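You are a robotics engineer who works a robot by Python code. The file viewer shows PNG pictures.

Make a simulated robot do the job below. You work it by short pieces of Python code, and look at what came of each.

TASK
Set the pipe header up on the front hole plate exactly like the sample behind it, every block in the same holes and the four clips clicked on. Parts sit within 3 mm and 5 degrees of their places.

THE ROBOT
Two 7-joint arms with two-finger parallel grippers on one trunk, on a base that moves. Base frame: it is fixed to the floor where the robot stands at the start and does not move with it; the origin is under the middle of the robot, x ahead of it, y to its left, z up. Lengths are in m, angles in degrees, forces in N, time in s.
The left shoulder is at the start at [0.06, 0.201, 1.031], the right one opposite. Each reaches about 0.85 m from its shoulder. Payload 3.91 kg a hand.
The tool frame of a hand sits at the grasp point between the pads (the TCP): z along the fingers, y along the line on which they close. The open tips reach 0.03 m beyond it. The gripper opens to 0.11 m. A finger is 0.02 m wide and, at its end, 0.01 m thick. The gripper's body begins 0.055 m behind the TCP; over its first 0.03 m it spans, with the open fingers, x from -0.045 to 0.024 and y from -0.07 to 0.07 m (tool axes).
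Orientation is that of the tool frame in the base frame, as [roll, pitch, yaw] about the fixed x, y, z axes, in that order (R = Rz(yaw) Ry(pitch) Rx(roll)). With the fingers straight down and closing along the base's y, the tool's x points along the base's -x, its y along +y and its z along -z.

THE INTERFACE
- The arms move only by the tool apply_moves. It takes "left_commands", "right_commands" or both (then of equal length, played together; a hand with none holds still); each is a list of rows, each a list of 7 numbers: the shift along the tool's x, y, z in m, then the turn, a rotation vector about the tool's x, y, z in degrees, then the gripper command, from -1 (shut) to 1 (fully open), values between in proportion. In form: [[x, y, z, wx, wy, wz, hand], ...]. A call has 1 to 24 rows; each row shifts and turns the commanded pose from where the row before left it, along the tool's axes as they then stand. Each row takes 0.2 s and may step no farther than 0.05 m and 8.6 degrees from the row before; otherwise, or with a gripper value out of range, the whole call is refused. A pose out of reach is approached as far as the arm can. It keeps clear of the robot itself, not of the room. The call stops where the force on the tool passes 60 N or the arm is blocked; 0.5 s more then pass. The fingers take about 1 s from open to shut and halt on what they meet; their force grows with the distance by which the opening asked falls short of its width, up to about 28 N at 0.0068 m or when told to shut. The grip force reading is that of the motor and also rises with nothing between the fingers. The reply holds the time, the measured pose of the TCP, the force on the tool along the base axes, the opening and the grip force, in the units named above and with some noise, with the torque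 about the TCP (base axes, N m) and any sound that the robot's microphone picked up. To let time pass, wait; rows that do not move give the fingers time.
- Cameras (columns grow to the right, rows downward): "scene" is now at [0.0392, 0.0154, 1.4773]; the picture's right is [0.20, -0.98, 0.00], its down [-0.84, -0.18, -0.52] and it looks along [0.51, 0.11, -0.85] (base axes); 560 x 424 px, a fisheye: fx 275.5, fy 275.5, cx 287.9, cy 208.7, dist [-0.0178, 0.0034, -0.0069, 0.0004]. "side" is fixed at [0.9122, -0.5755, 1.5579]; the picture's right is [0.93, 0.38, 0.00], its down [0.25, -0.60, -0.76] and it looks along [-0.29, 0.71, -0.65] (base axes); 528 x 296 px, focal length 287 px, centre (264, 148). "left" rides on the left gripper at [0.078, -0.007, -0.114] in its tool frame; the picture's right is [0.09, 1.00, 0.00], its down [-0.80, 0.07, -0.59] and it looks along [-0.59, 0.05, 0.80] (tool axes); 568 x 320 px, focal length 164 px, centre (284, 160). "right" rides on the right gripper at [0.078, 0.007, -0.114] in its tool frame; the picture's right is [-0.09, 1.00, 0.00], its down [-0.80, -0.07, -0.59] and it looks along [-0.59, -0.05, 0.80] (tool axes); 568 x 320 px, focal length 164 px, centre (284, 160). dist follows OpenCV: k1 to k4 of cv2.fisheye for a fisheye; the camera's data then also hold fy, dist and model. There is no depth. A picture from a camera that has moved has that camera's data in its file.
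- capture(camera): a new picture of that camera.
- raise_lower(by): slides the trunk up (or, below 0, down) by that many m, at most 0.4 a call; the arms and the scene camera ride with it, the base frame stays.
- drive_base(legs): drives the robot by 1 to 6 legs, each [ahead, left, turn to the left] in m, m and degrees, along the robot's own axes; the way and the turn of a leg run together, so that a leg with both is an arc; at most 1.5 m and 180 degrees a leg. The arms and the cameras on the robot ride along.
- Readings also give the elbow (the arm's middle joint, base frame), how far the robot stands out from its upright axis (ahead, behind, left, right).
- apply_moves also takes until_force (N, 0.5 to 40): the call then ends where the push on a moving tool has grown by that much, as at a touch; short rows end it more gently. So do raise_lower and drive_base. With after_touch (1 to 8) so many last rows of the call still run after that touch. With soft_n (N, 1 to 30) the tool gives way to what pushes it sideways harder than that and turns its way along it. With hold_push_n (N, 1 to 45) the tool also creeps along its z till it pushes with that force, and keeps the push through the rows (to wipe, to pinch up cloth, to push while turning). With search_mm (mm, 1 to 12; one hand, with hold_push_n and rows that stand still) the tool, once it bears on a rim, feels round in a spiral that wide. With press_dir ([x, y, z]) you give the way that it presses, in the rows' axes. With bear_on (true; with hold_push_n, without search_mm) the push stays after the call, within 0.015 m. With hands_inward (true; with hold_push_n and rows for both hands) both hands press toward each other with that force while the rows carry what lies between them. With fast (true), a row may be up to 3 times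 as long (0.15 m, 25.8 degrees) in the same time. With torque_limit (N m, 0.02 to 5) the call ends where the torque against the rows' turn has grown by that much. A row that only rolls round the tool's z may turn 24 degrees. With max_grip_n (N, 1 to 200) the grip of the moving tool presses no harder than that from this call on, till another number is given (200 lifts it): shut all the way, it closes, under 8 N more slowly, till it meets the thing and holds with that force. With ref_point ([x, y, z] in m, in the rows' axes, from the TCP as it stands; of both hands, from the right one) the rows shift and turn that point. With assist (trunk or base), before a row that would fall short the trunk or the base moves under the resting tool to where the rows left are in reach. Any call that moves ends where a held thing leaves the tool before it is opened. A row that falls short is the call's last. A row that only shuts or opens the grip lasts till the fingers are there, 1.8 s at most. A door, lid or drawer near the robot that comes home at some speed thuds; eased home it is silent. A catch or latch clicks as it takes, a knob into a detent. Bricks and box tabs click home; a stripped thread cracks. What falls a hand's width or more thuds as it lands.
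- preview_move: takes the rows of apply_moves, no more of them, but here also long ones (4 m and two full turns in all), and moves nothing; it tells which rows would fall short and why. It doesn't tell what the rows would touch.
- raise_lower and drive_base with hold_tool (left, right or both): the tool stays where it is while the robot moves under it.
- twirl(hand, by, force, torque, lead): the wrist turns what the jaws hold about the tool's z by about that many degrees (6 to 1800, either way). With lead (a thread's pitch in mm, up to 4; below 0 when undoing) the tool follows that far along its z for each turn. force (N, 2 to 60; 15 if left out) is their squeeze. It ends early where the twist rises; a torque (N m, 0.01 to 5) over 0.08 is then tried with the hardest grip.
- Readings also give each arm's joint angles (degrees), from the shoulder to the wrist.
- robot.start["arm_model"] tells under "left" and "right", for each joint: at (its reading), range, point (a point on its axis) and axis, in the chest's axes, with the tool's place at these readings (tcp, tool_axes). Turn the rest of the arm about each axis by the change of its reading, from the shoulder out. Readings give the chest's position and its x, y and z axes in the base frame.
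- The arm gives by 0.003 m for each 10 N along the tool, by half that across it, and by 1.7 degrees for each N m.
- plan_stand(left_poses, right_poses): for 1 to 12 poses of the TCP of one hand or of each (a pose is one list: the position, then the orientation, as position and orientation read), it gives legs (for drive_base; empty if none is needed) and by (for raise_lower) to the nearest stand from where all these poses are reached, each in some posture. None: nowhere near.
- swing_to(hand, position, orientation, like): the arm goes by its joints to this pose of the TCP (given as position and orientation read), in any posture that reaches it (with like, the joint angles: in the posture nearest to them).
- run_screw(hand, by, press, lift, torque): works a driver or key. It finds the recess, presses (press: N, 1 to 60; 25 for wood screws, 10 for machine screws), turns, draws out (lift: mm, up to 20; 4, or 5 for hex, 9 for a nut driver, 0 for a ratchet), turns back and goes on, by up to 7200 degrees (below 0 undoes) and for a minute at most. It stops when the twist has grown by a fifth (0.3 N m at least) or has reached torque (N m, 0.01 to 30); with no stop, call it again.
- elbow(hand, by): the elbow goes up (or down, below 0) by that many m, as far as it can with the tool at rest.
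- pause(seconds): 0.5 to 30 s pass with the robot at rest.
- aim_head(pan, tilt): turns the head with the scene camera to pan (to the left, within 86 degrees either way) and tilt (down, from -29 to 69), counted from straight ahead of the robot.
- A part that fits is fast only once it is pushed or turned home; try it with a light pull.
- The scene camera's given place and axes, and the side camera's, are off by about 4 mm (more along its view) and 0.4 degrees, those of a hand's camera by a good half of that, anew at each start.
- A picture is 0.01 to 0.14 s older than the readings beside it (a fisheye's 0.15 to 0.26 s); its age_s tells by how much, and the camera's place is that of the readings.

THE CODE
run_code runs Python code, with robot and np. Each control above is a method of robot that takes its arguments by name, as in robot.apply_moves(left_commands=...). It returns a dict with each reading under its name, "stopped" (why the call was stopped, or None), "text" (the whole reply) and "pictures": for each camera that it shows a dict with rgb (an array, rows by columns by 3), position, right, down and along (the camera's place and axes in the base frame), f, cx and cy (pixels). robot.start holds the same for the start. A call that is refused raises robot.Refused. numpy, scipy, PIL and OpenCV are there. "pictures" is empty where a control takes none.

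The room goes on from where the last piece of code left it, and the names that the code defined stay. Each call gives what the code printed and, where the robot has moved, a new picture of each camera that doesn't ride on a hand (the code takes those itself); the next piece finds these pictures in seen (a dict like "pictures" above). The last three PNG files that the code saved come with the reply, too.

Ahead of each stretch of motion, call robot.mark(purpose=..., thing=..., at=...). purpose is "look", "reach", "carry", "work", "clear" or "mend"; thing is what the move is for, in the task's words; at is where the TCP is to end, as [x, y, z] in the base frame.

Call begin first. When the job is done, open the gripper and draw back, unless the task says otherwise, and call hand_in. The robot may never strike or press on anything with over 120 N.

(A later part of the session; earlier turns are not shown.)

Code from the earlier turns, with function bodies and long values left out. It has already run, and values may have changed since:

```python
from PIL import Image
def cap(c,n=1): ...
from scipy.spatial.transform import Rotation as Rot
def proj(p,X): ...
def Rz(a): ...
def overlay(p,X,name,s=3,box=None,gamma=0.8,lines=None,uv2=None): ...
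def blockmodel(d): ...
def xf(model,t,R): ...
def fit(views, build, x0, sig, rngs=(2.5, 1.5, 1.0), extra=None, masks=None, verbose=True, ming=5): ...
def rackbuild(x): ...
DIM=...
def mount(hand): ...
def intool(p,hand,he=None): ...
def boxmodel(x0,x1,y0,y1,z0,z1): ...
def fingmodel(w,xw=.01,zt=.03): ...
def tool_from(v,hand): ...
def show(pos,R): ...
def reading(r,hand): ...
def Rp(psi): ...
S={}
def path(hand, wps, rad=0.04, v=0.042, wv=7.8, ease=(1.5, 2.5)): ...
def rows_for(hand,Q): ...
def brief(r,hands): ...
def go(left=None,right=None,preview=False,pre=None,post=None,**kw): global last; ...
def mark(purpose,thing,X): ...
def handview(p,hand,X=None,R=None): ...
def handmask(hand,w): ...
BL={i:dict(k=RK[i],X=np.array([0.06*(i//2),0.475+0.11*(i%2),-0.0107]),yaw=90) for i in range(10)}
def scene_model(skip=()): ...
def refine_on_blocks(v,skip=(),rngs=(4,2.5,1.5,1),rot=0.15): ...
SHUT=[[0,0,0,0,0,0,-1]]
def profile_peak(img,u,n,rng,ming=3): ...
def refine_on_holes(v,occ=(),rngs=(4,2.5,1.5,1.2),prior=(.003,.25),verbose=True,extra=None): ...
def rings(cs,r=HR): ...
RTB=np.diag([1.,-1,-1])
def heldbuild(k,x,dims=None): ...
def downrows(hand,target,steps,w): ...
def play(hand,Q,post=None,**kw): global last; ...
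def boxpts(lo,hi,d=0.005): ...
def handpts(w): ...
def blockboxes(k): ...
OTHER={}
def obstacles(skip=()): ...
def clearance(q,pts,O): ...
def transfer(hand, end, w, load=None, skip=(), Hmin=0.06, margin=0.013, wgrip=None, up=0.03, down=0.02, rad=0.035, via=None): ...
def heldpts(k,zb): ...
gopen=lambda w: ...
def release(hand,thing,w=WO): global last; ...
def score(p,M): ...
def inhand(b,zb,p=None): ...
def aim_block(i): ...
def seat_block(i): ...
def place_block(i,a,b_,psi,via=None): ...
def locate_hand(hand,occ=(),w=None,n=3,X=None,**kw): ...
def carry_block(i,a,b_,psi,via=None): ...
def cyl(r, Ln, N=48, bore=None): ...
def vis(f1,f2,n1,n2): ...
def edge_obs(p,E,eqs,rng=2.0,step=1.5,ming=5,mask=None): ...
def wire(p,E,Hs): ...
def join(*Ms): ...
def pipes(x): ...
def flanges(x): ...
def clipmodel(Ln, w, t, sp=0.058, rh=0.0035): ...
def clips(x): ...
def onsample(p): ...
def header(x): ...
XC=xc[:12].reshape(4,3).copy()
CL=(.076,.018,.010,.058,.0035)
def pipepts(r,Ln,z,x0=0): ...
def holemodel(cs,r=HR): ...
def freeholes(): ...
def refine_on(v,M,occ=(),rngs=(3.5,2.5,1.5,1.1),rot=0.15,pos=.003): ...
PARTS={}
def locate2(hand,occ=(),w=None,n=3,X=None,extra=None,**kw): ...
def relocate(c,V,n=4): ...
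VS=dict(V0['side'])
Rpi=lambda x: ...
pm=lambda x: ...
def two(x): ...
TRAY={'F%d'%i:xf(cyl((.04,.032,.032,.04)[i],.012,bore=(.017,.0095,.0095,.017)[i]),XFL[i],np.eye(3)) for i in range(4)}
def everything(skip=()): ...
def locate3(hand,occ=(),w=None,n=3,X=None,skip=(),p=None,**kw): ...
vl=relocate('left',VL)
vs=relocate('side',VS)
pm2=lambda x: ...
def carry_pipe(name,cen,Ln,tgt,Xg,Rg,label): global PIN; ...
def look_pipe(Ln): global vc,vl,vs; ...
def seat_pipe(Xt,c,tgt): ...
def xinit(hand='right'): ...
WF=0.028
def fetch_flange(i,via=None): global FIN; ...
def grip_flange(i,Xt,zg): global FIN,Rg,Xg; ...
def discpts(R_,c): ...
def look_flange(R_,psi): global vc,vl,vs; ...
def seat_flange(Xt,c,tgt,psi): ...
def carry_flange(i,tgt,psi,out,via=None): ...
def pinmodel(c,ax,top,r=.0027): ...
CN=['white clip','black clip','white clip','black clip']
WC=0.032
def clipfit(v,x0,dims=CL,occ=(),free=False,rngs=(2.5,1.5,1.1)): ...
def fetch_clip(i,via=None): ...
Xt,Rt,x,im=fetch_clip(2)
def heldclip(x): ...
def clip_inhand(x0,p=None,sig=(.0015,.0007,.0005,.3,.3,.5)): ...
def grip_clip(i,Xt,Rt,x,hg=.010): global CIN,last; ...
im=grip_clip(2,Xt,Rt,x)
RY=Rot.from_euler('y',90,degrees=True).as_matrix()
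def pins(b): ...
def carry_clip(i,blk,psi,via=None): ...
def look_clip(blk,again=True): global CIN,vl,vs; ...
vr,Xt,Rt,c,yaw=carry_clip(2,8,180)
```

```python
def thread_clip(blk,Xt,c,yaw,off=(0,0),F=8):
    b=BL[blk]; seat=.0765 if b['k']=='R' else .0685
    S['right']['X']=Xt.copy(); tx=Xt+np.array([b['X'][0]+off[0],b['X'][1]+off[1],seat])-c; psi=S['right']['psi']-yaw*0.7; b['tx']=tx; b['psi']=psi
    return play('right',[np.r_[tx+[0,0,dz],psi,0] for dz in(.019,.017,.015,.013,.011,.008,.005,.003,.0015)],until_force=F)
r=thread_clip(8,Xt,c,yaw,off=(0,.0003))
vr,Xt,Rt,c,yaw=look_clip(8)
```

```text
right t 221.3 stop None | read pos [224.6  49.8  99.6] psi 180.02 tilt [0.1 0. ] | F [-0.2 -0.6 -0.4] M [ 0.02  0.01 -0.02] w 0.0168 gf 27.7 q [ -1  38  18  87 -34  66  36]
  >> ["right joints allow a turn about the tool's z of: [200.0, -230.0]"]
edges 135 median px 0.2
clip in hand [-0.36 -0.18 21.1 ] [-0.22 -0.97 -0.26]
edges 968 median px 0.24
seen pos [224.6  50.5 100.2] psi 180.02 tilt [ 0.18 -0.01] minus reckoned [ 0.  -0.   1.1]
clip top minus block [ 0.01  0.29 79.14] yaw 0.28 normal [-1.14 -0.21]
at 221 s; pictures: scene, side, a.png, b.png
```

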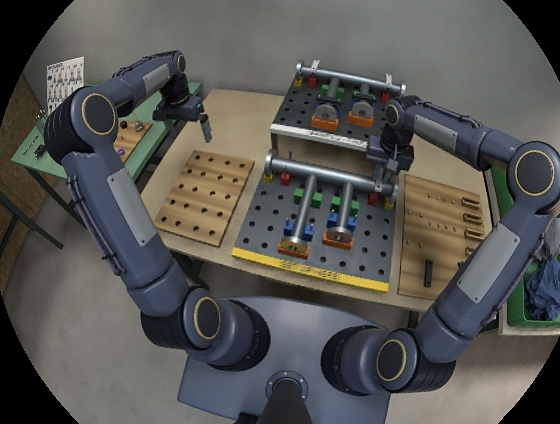

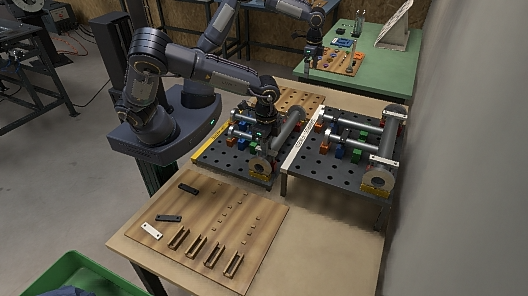

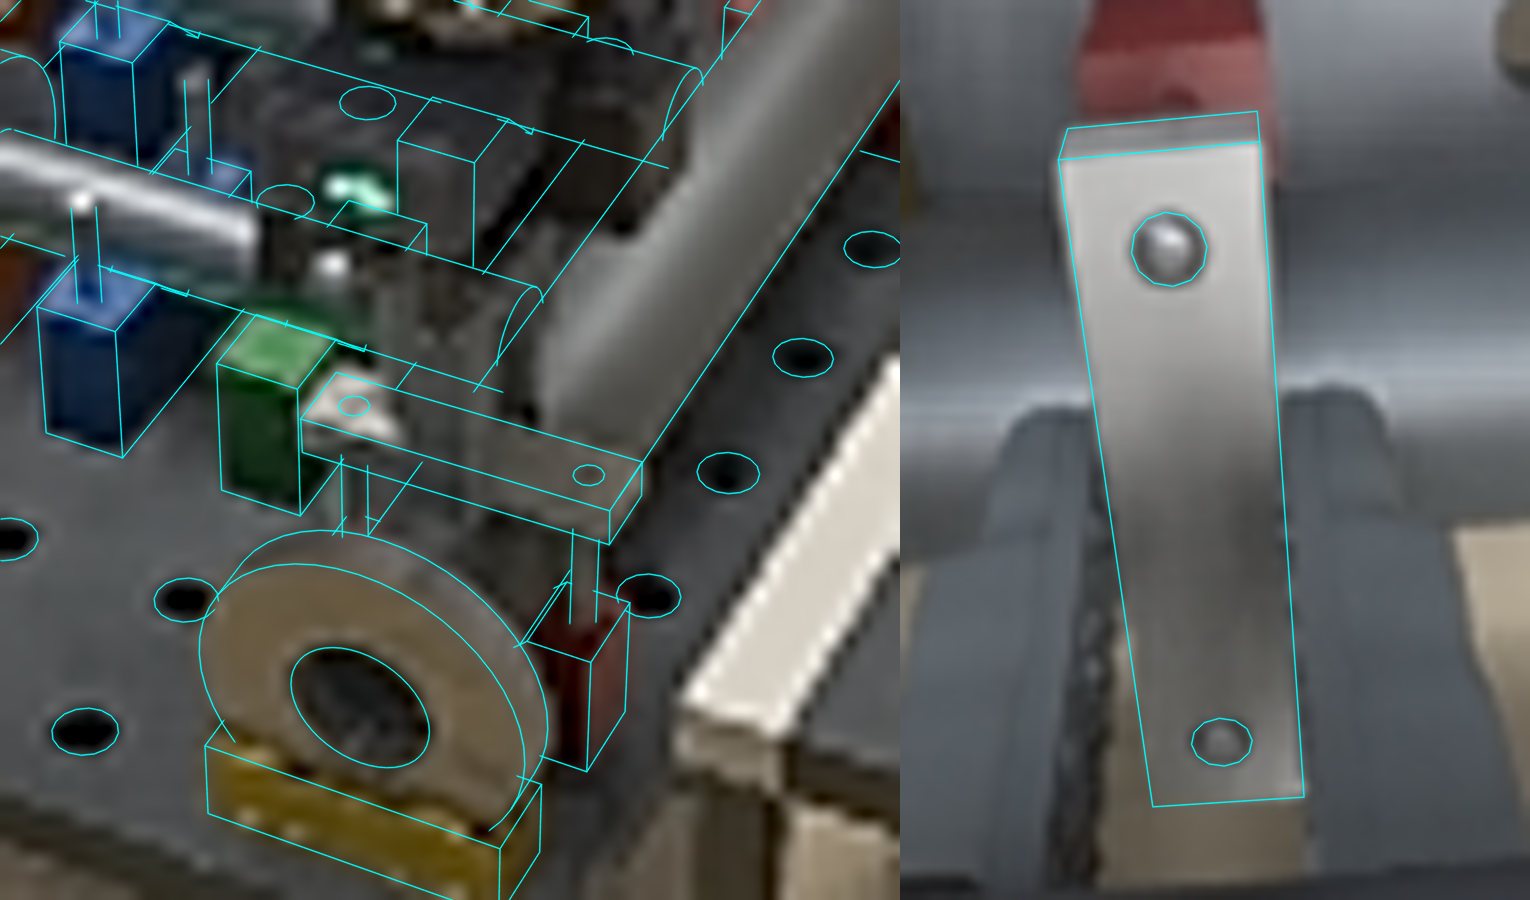

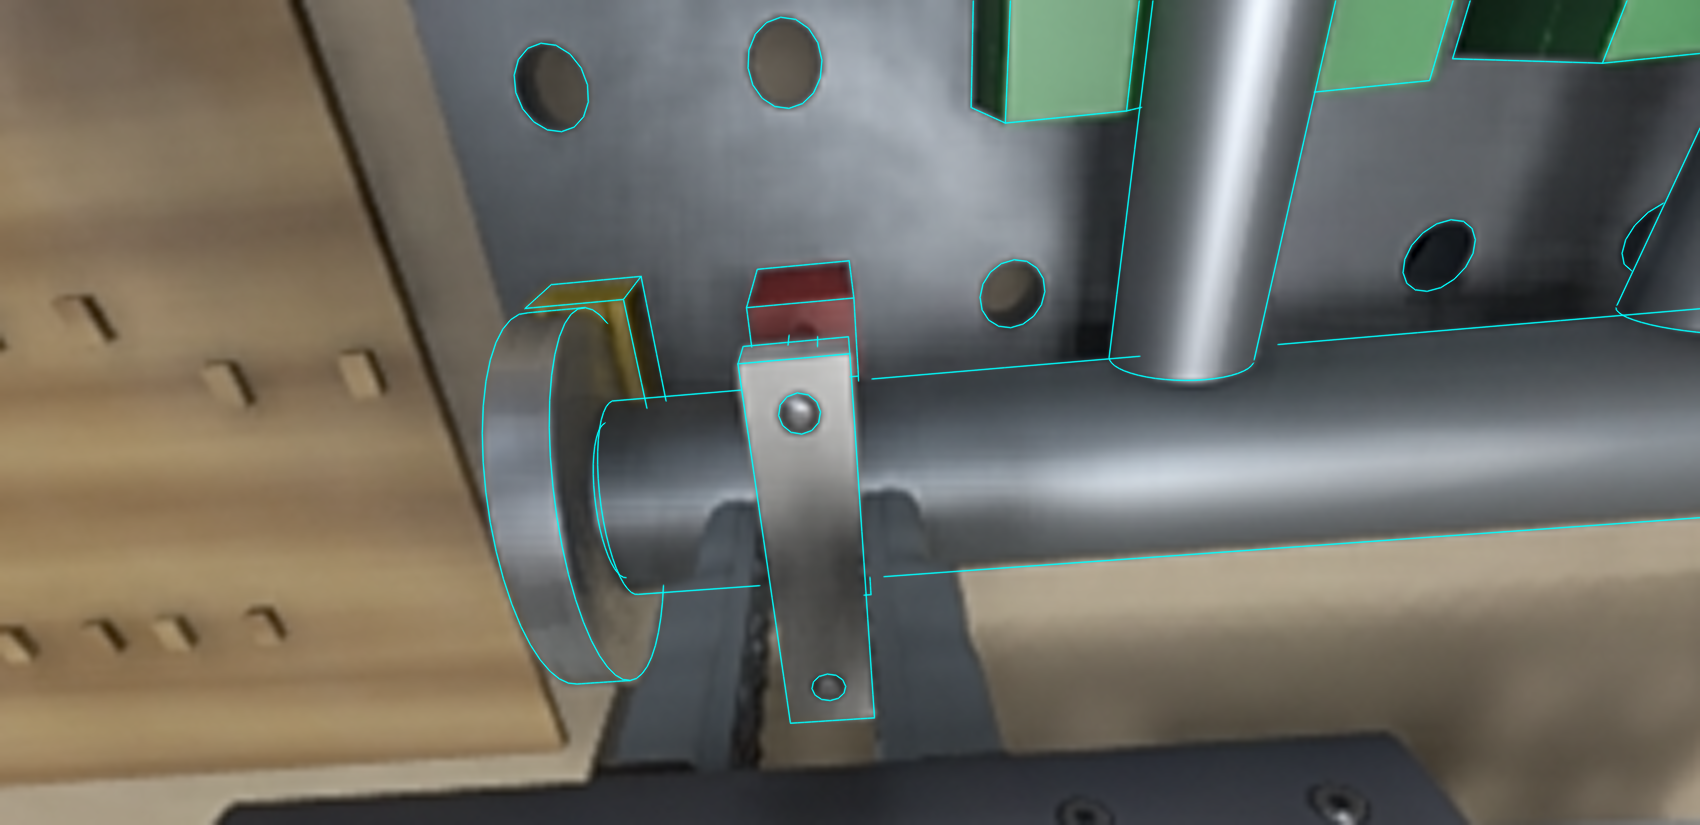

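```python
S['right']['X']=Xt.copy(); x0=Xt.copy(); psi=S['right']['psi']
mark('work','white clip',x0-[0,0,.003])
r=play('right',[np.r_[x0-[0,0,d],psi,0] for d in(.0015,.003,.0045,.006,.0075,.009,.010)],until_force=22)
print(r['text'])
vr,Xt,Rt,c,yaw=look_clip(8)
```

```text
right t 222.9 stop None | read pos [224.6  50.3  97.1] psi 180.12 tilt [0.1 0. ] | F [-0.9 -2.7 15.5] M [0.01 0.17 0.02] w 0.0168 gf 28.0 q [ -1  39  18  87 -34  65  36]
  >> ["right joints allow a turn about the tool's z of: [200.0, -230.0]", 'heard: snap']
time: 222.9
left_position: [0.6468, 0.6204, 1.0071]
left_orientation: [-179.7, -0.2, 176.4]
left_ft_force: [0.4, 0.3, -0.2]
left_moment: [-0.02, -0.02, 0.0]
left_gripper_width: 0.1075
left_grasp_force: 0.0
left_joint angles: [12.3, 28.9, -2.6, 73.3, -18.7, 73.7, -13.2]
left_elbow: [0.3493, 0.5707, 1.3003]
right_position: [0.643, 0.0989, 0.9479]
right_orientation: [180.0, 0.1, 176.8]
right_ft_force: [-1.1, -2.6, 15.5]
right_moment: [0.02, 0.17, 0.02]
right_gripper_width: 0.0168
right_grasp_force: 28.0
right_joint angles: [-0.8, 38.8, 17.8, 87.4, -33.8, 65.1, 35.7]
right_elbow: [0.4006, -0.0537, 1.2829]
right joints allow a turn about the tool's z of: [200.0, -230.0]
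trunk travel left (down, up): [-0.479, 0.111]
robot x, y, heading: [0.1335, 0.2332, -0.2]
stands out: [0.564, 0.287, 0.456, 0.363]
chest position: [0.1321, 0.2357, 1.0347]
chest axes: [[1.0, -0.0025, -0.0012], [0.0025, 1.0, -0.0005], [0.0012, 0.0005, 1.0]]
head pan, tilt: [11.8, 58.7]
heard: snap
edges 137 median px 0.19
clip in hand [-0.44 -0.17 21.27] [-0.29 -0.76 -0.25]
edges 962 median px 0.24
seen pos [224.3  50.4  97.6] psi 180.04 tilt [0.24 0.03] minus reckoned [-0.2 -0.1  7.4]
clip top minus block [-0.12  0.21 76.34] yaw 0.29 normal [-1.   -0.32]
at 223 s; pictures: scene, side, a.png, b.png
```

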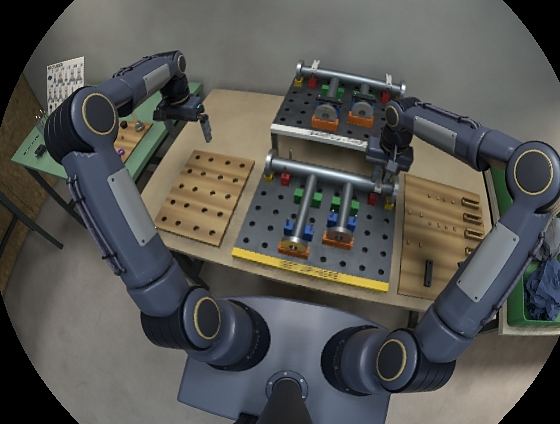

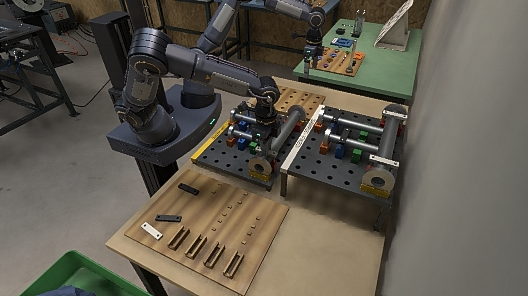

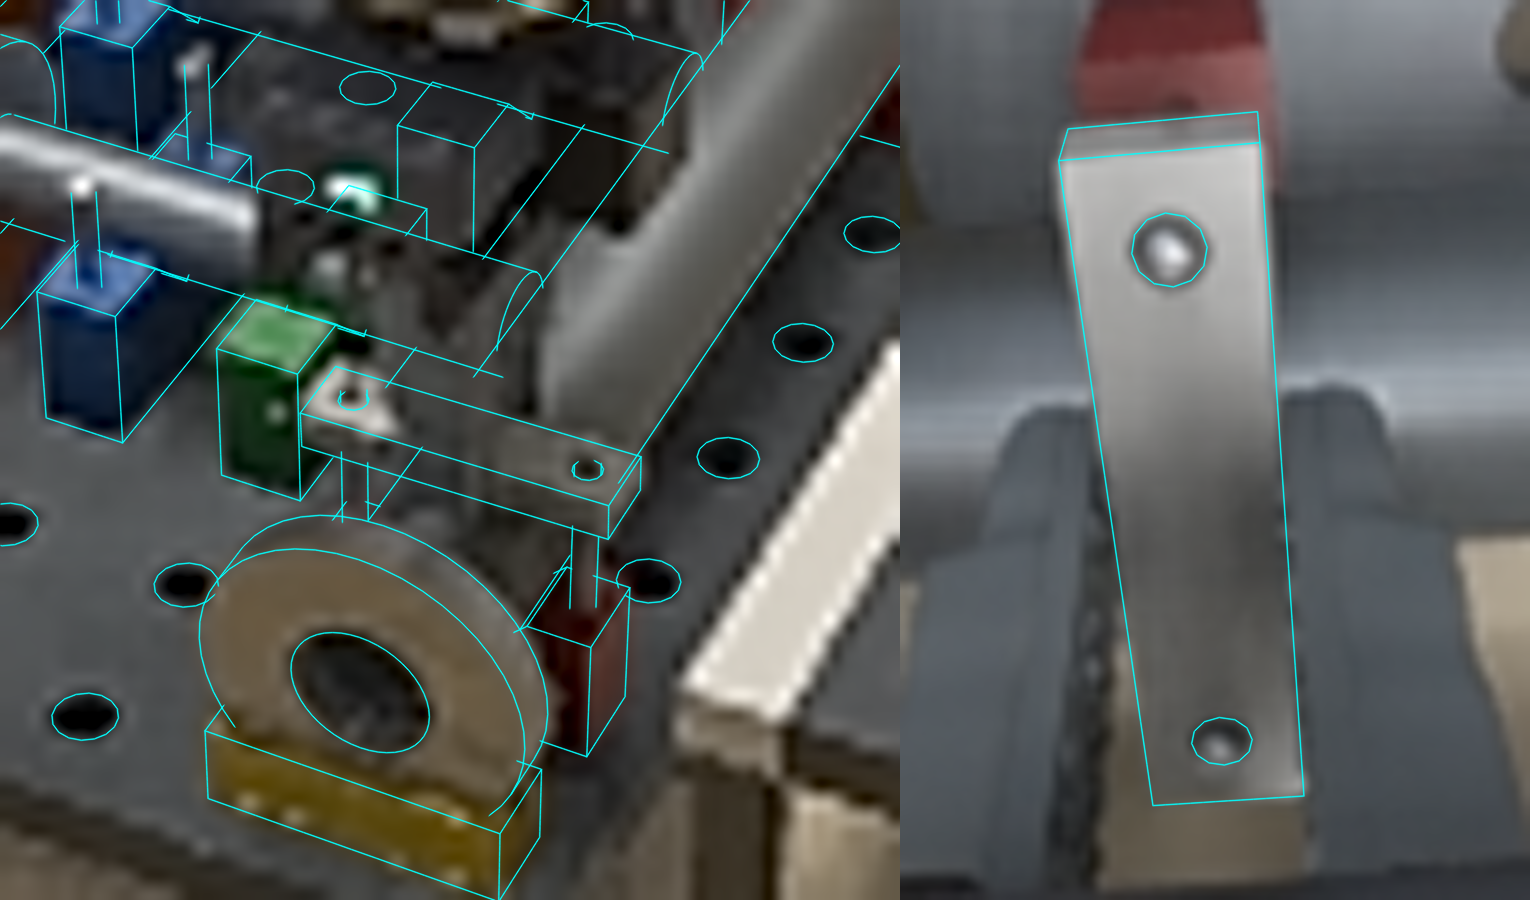

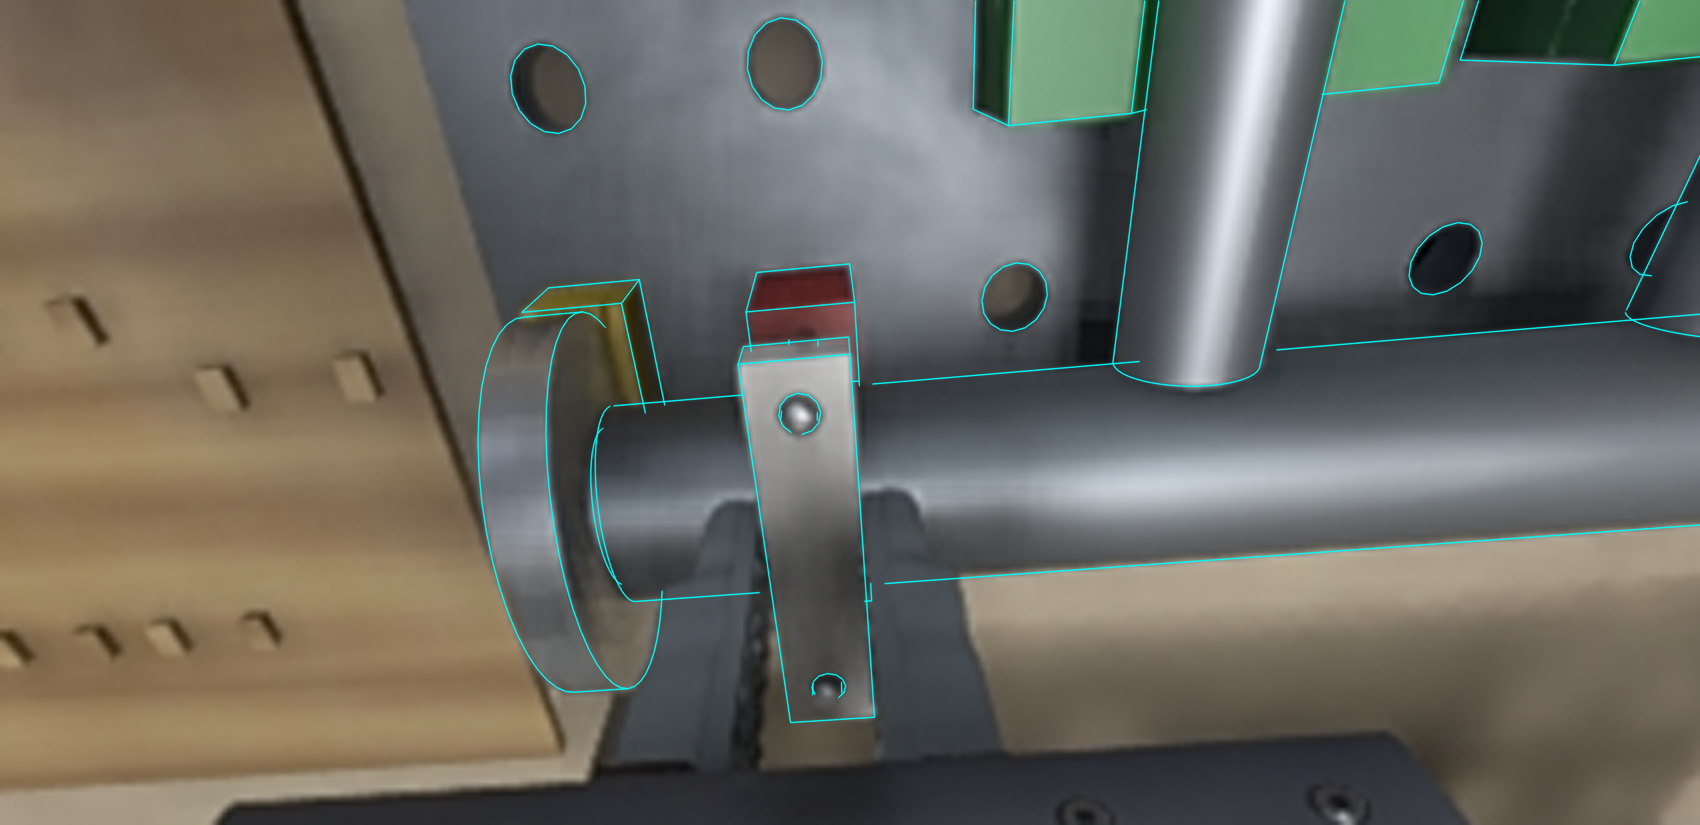

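```python
def pull_clip(Xt,d=.0014):
    x0=S['right']['X']; psi=S['right']['psi']; top=np.r_[x0[:2],Xt[2]+d]
    Q=[np.r_[x0+(top-x0)*f,psi,0] for f in(.45,.8,1,1,1,1)]
    return play('right',Q)
r=pull_clip(Xt)
vr,Xt2,Rt,c,yaw=look_clip(8)
```

```text
right t 224.2 stop None | read pos [224.6  50.3  97.1] psi 180.02 tilt [0.1 0. ] | F [-0.6 -0.4 -4. ] M [-0.01  0.01 -0.01] w 0.0168 gf 28.2 q [ -1  38  18  88 -34  65  36]
  >> ["right joints allow a turn about the tool's z of: [200.0, -230.0]"]
edges 137 median px 0.21
clip in hand [-0.46 -0.19 21.35] [-0.35 -0.68 -0.21]
edges 965 median px 0.24
seen pos [224.3  50.4  97.6] psi 180.02 tilt [0.19 0.02] minus reckoned [-0.2 -0.1 -1.4]
clip top minus block [-0.13  0.19 76.26] yaw 0.23 normal [-0.88 -0.37]
at 224 s; pictures: scene, side, a.png, b.png
```

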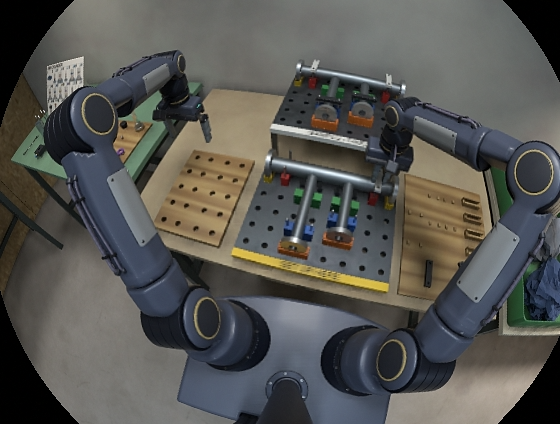

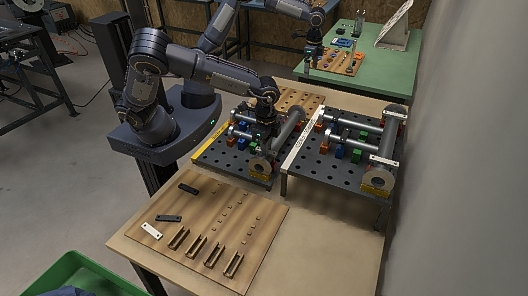

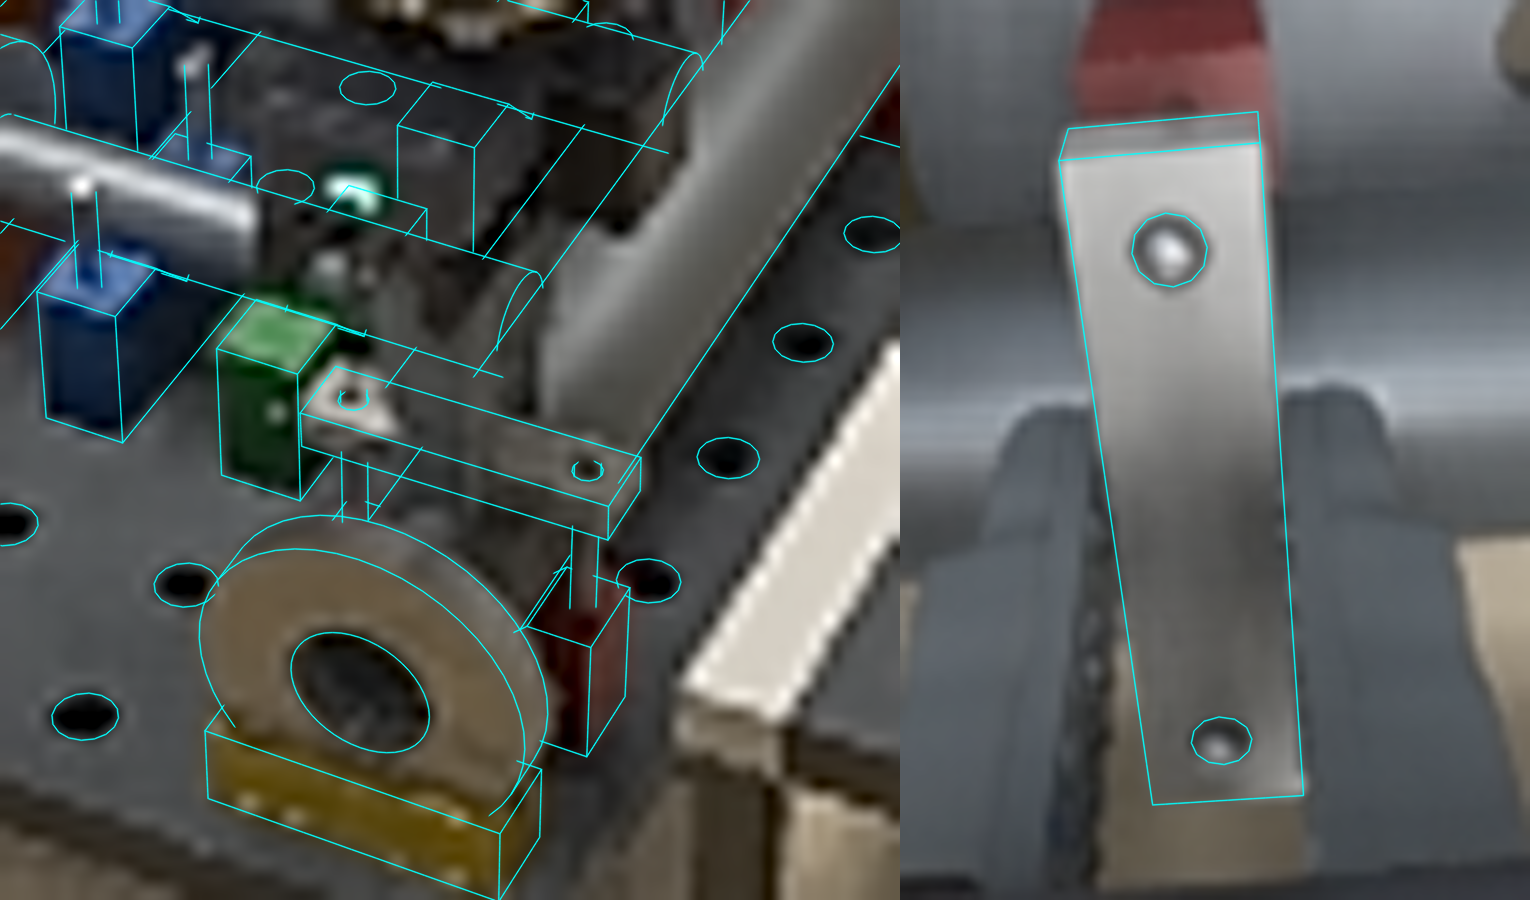

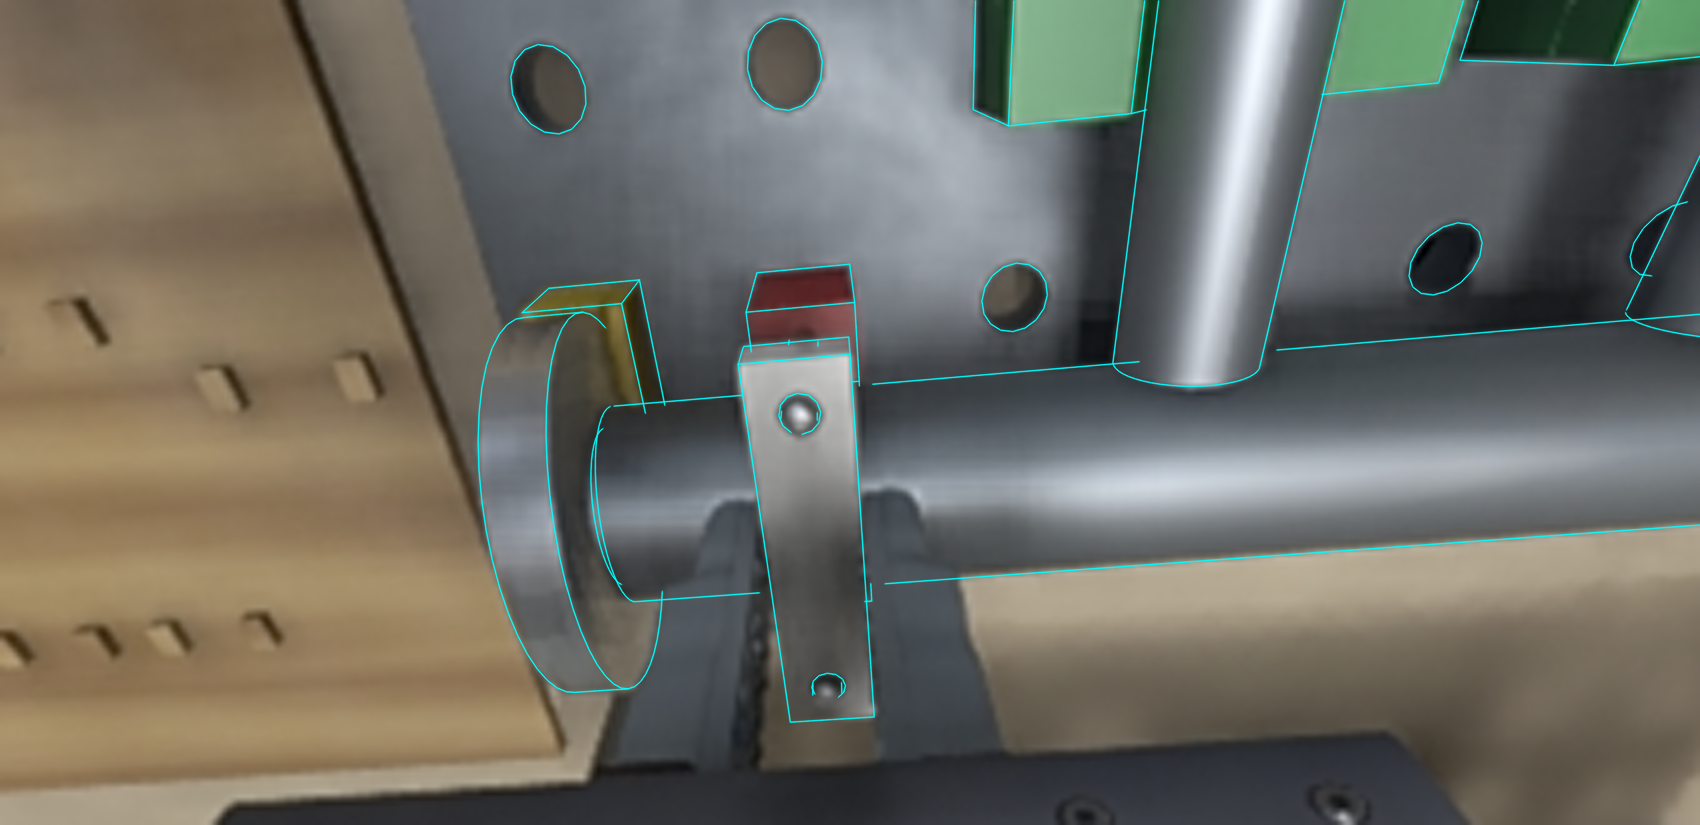

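```python
def clip_done(blk,name):
    b=BL[blk]; seat=.0765 if b['k']=='R' else .0685
    PARTS['clip%d'%blk]=xf(clipmodel(*CL),b['X']+[0,0,seat],Rz(b['yaw']))
    cc=np.array([[-.038,-.009,seat-.01],[.038,.009,seat]])@Rz(b['yaw']).T+b['X']; OTHER['clipP%d'%blk]=(cc.min(0),cc.max(0))
    release('right',name,WC)
clip_done(8,'white clip')
Xt,Rt,x,im=fetch_clip(0); Image.fromarray(im).save('c.png')
if np.linalg.norm(Xt-S['right']['X'])<.004 and np.linalg.norm(x[:2]-XC[0,:2])<.002:
    im=grip_clip(0,Xt,Rt,x)
    if im is not None:
        vr,Xt,Rt,c,yaw=carry_clip(0,2,180)
```

```text
arc height 0.136 tightest FRP
right t 229.1 stop None | read pos [  34.1 -319.9   31.4] psi 170.62 tilt [0.05 0.3 ] | F [ 0.7  0.1 -0.5] M [-0.02 -0.   -0.02] w 0.0315 gf 0.0 q [ 47  16  -1 108 -19  43 -22]
  >> ["right joints allow a turn about the tool's z of: [260.0, -160.0]"]
edges 520 median px 0.22
seen pos [  34.2 -320.4   34.6] psi 170.48 tilt [-0.63 -0.12] minus reckoned [ 1.1 -0.8  0.6]
edges 136 median px 0.12
clip [  32.9 -319.6  -10.5] -9.49
right t 230.8 stop None | read pos [  32.6 -319.8    8.8] psi 170.62 tilt [0.03 0.2 ] | F [0.6 0.6 1.8] M [ 0.   -0.02  0.  ] w 0.0314 gf 0.0 q [ 47  19  -1 109 -20  39 -21]
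  >> ["right joints allow a turn about the tool's z of: [260.0, -180.0]"]
right t 231.6 stop None | read pos [  32.8 -320.6    7.6] psi 170.52 tilt [-0.07  0.21] | F [-0.1 -1.8  1.7] M [-0.08 -0.04  0.  ] w 0.017 gf 28.3 q [ 47  19  -2 109 -20  39 -21]
  >> ["right joints allow a turn about the tool's z of: [260.0, -180.0]"]
edges 137 median px 0.15
clip in hand [-1.08 -0.23 20.72] [ 0.02 -0.52 -0.02]
arc height 0.131 tightest FRP
right t 237.0 stop None | read pos [223.7 300.  118.4] psi 179.82 tilt [0. 0.] | F [-0.7 -1.3 -0.4] M [ 0.02 -0.02 -0.01] w 0.017 gf 28.0 q [-27  63  22  55 -36  81  54]
  >> ["right joints allow a turn about the tool's z of: [150.0, -230.0]"]
edges 137 median px 0.15
clip in hand [-1.07 -0.21 20.77] [ 0.01 -0.79  0.01]
edges 1283 median px 0.26
seen pos [223.4 301.1 118.6] psi 179.77 tilt [-0.09 -0.06] minus reckoned [-0.5  0.9 -0.2]
clip top minus block [-0.55  0.88 97.79] yaw -0.24 normal [-0.7   0.07]
at 237 s; pictures: scene, side, c.png, a.png, b.png
```

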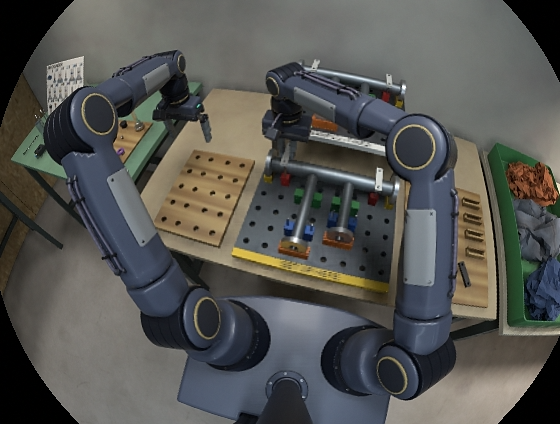

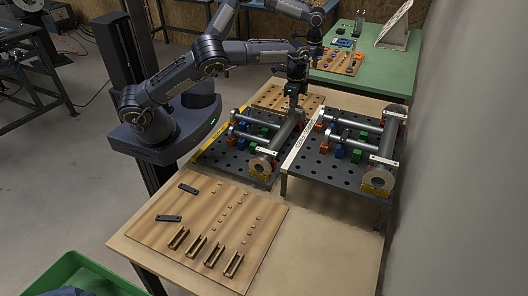

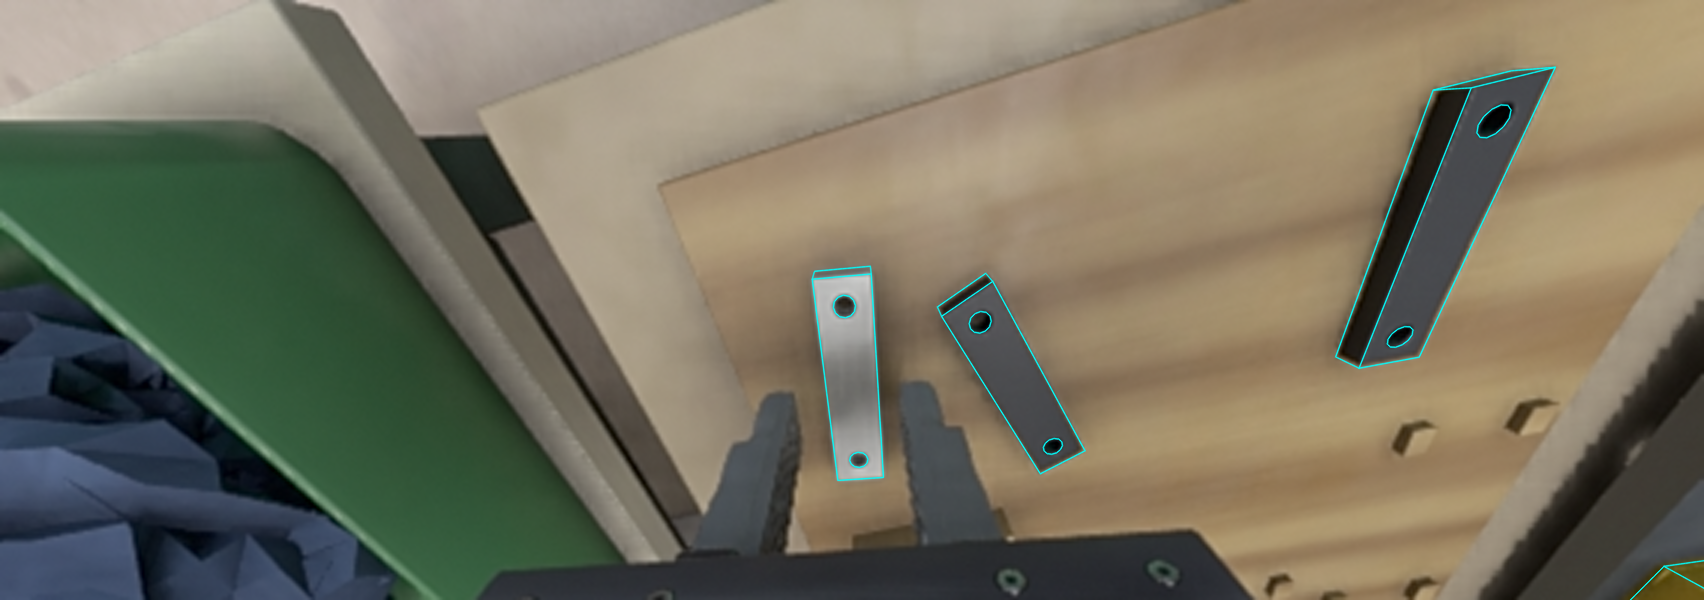

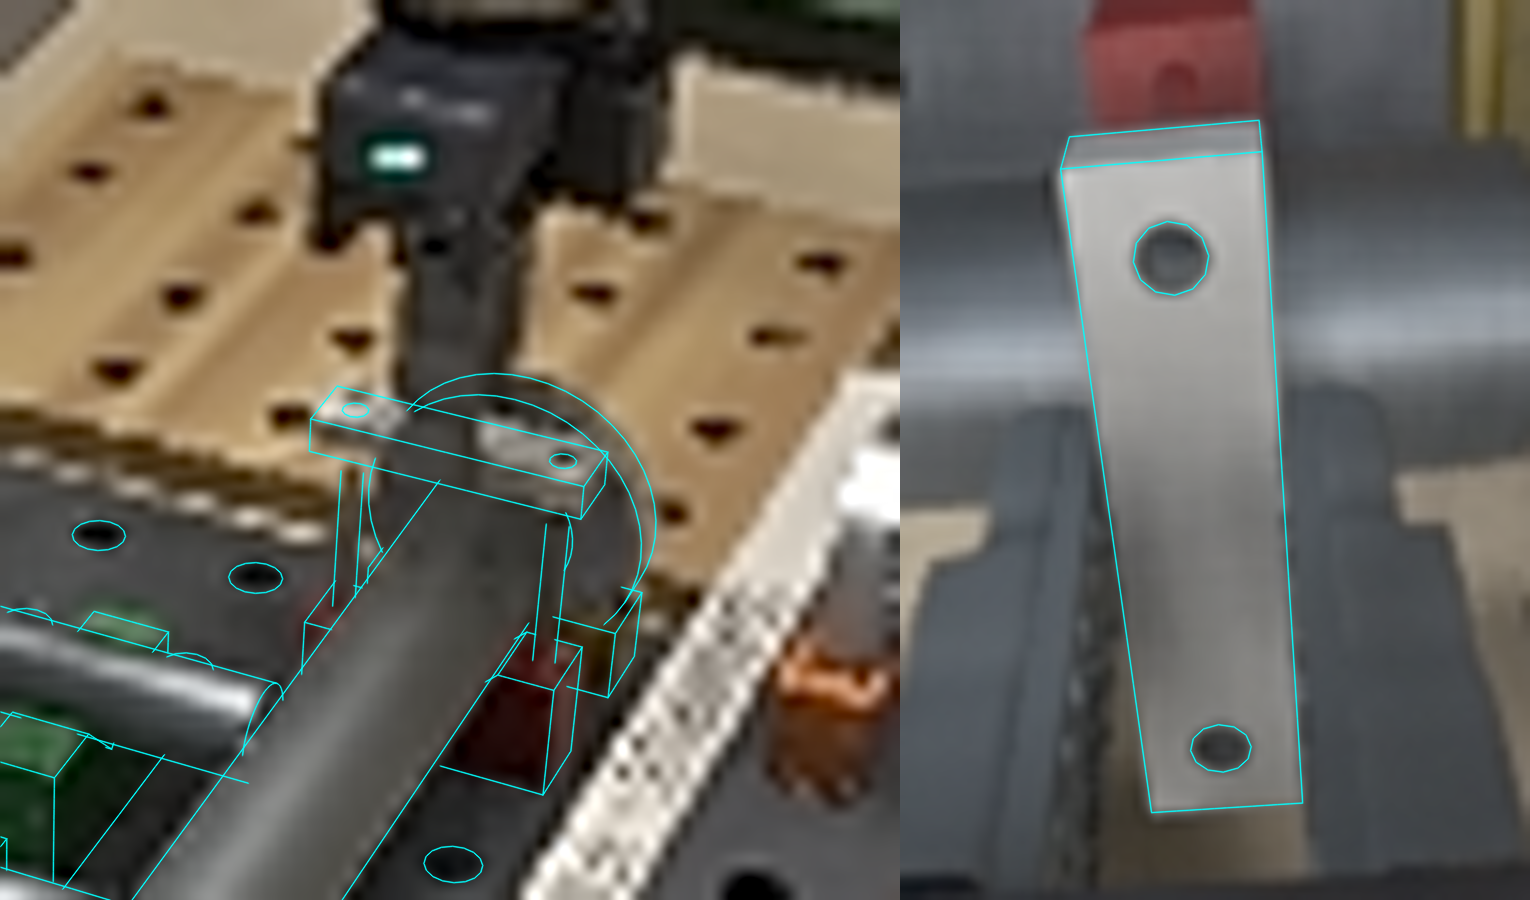

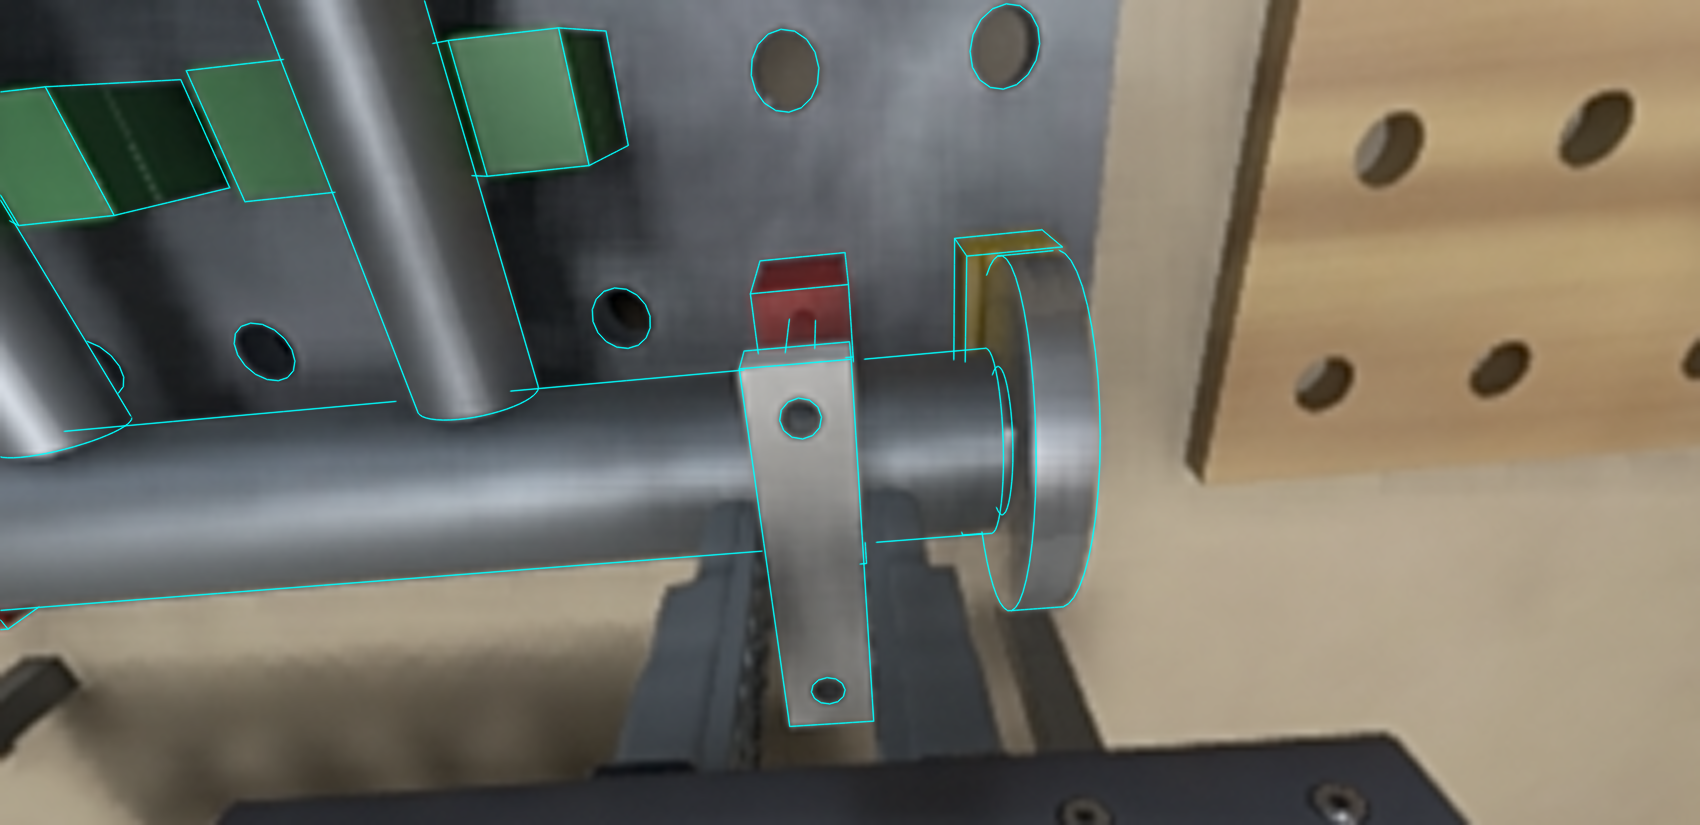

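```python
def set_clip(blk,Xt,c,yaw,name,off=(0,0),d=.0014):
    r=thread_clip(blk,Xt,c,yaw,off=off)
    if r['stopped'] or r['right_ft_force'][2]>4: print('resistance while threading'); return False,look_clip(blk)
    tx=BL[blk]['tx']; psi=BL[blk]['psi']; mark('work',name,tx)
    r=play('right',[np.r_[tx+[0,0,dz],psi,0] for dz in(0,-.0015,-.003,-.0045,-.006,-.0075)],until_force=22)
    snap='snap' in r['text']; out=look_clip(blk)
    if not snap or r['stopped']: print('snap',snap,'stopped',r['stopped']); return False,out
    r=pull_clip(out[1],d); out=look_clip(blk)
    return r['right_ft_force'][2]<-1.8,out
ok,(vr,Xt,Rt,c,yaw)=set_clip(2,Xt,c,yaw,'white clip',off=(0,.0002)); print(ok)
```

```text
right t 239.1 stop None | read pos [223.7 300.2  98. ] psi 180.32 tilt [-0.1 -0.1] | F [ 0.8 -0.2 -0.8] M [-0.03 -0.01  0.  ] w 0.017 gf 27.8 q [-26  64  22  57 -36  78  54]
  >> ["right joints allow a turn about the tool's z of: [150.0, -230.0]"]
right t 240.5 stop None | read pos [224.3 299.2  97.2] psi 180.22 tilt [-0.  0.] | F [-1.2 -1.8 14. ] M [-0.03  0.12  0.  ] w 0.017 gf 28.2 q [-26  64  22  56 -36  78  54]
  >> ["right joints allow a turn about the tool's z of: [150.0, -230.0]", 'heard: snap']
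edges 139 median px 0.17
clip in hand [-1.09 -0.2  20.95] [-0.01 -0.78 -0.02]
edges 1219 median px 0.25
seen pos [224.2 300.3  96.8] psi 180.23 tilt [-0.03  0.07] minus reckoned [ 0.2 -0.2  7. ]
clip top minus block [ 0.23  0.09 75.86] yaw 0.26 normal [-0.75 -0.09]
right t 241.8 stop None | read pos [224.4 299.2  97.2] psi 180.32 tilt [-0.1 -0. ] | F [-0.6  0.7 -2.8] M [ 0.06 -0.01  0.01] w 0.017 gf 27.9 q [-25  64  23  57 -37  78  55]
  >> ["right joints allow a turn about the tool's z of: [150.0, -230.0]"]
edges 138 median px 0.18
clip in hand [-1.11 -0.21 21.04] [-0.03 -0.82 -0.02]
edges 1233 median px 0.26
seen pos [224.2 300.3  96.8] psi 180.25 tilt [-0.16  0.01] minus reckoned [ 0.3 -0.1 -1.4]
clip top minus block [ 0.28  0.09 75.77] yaw 0.27 normal [-0.65 -0.04]
True
at 242 s; pictures: scene, side, a.png, b.png
```

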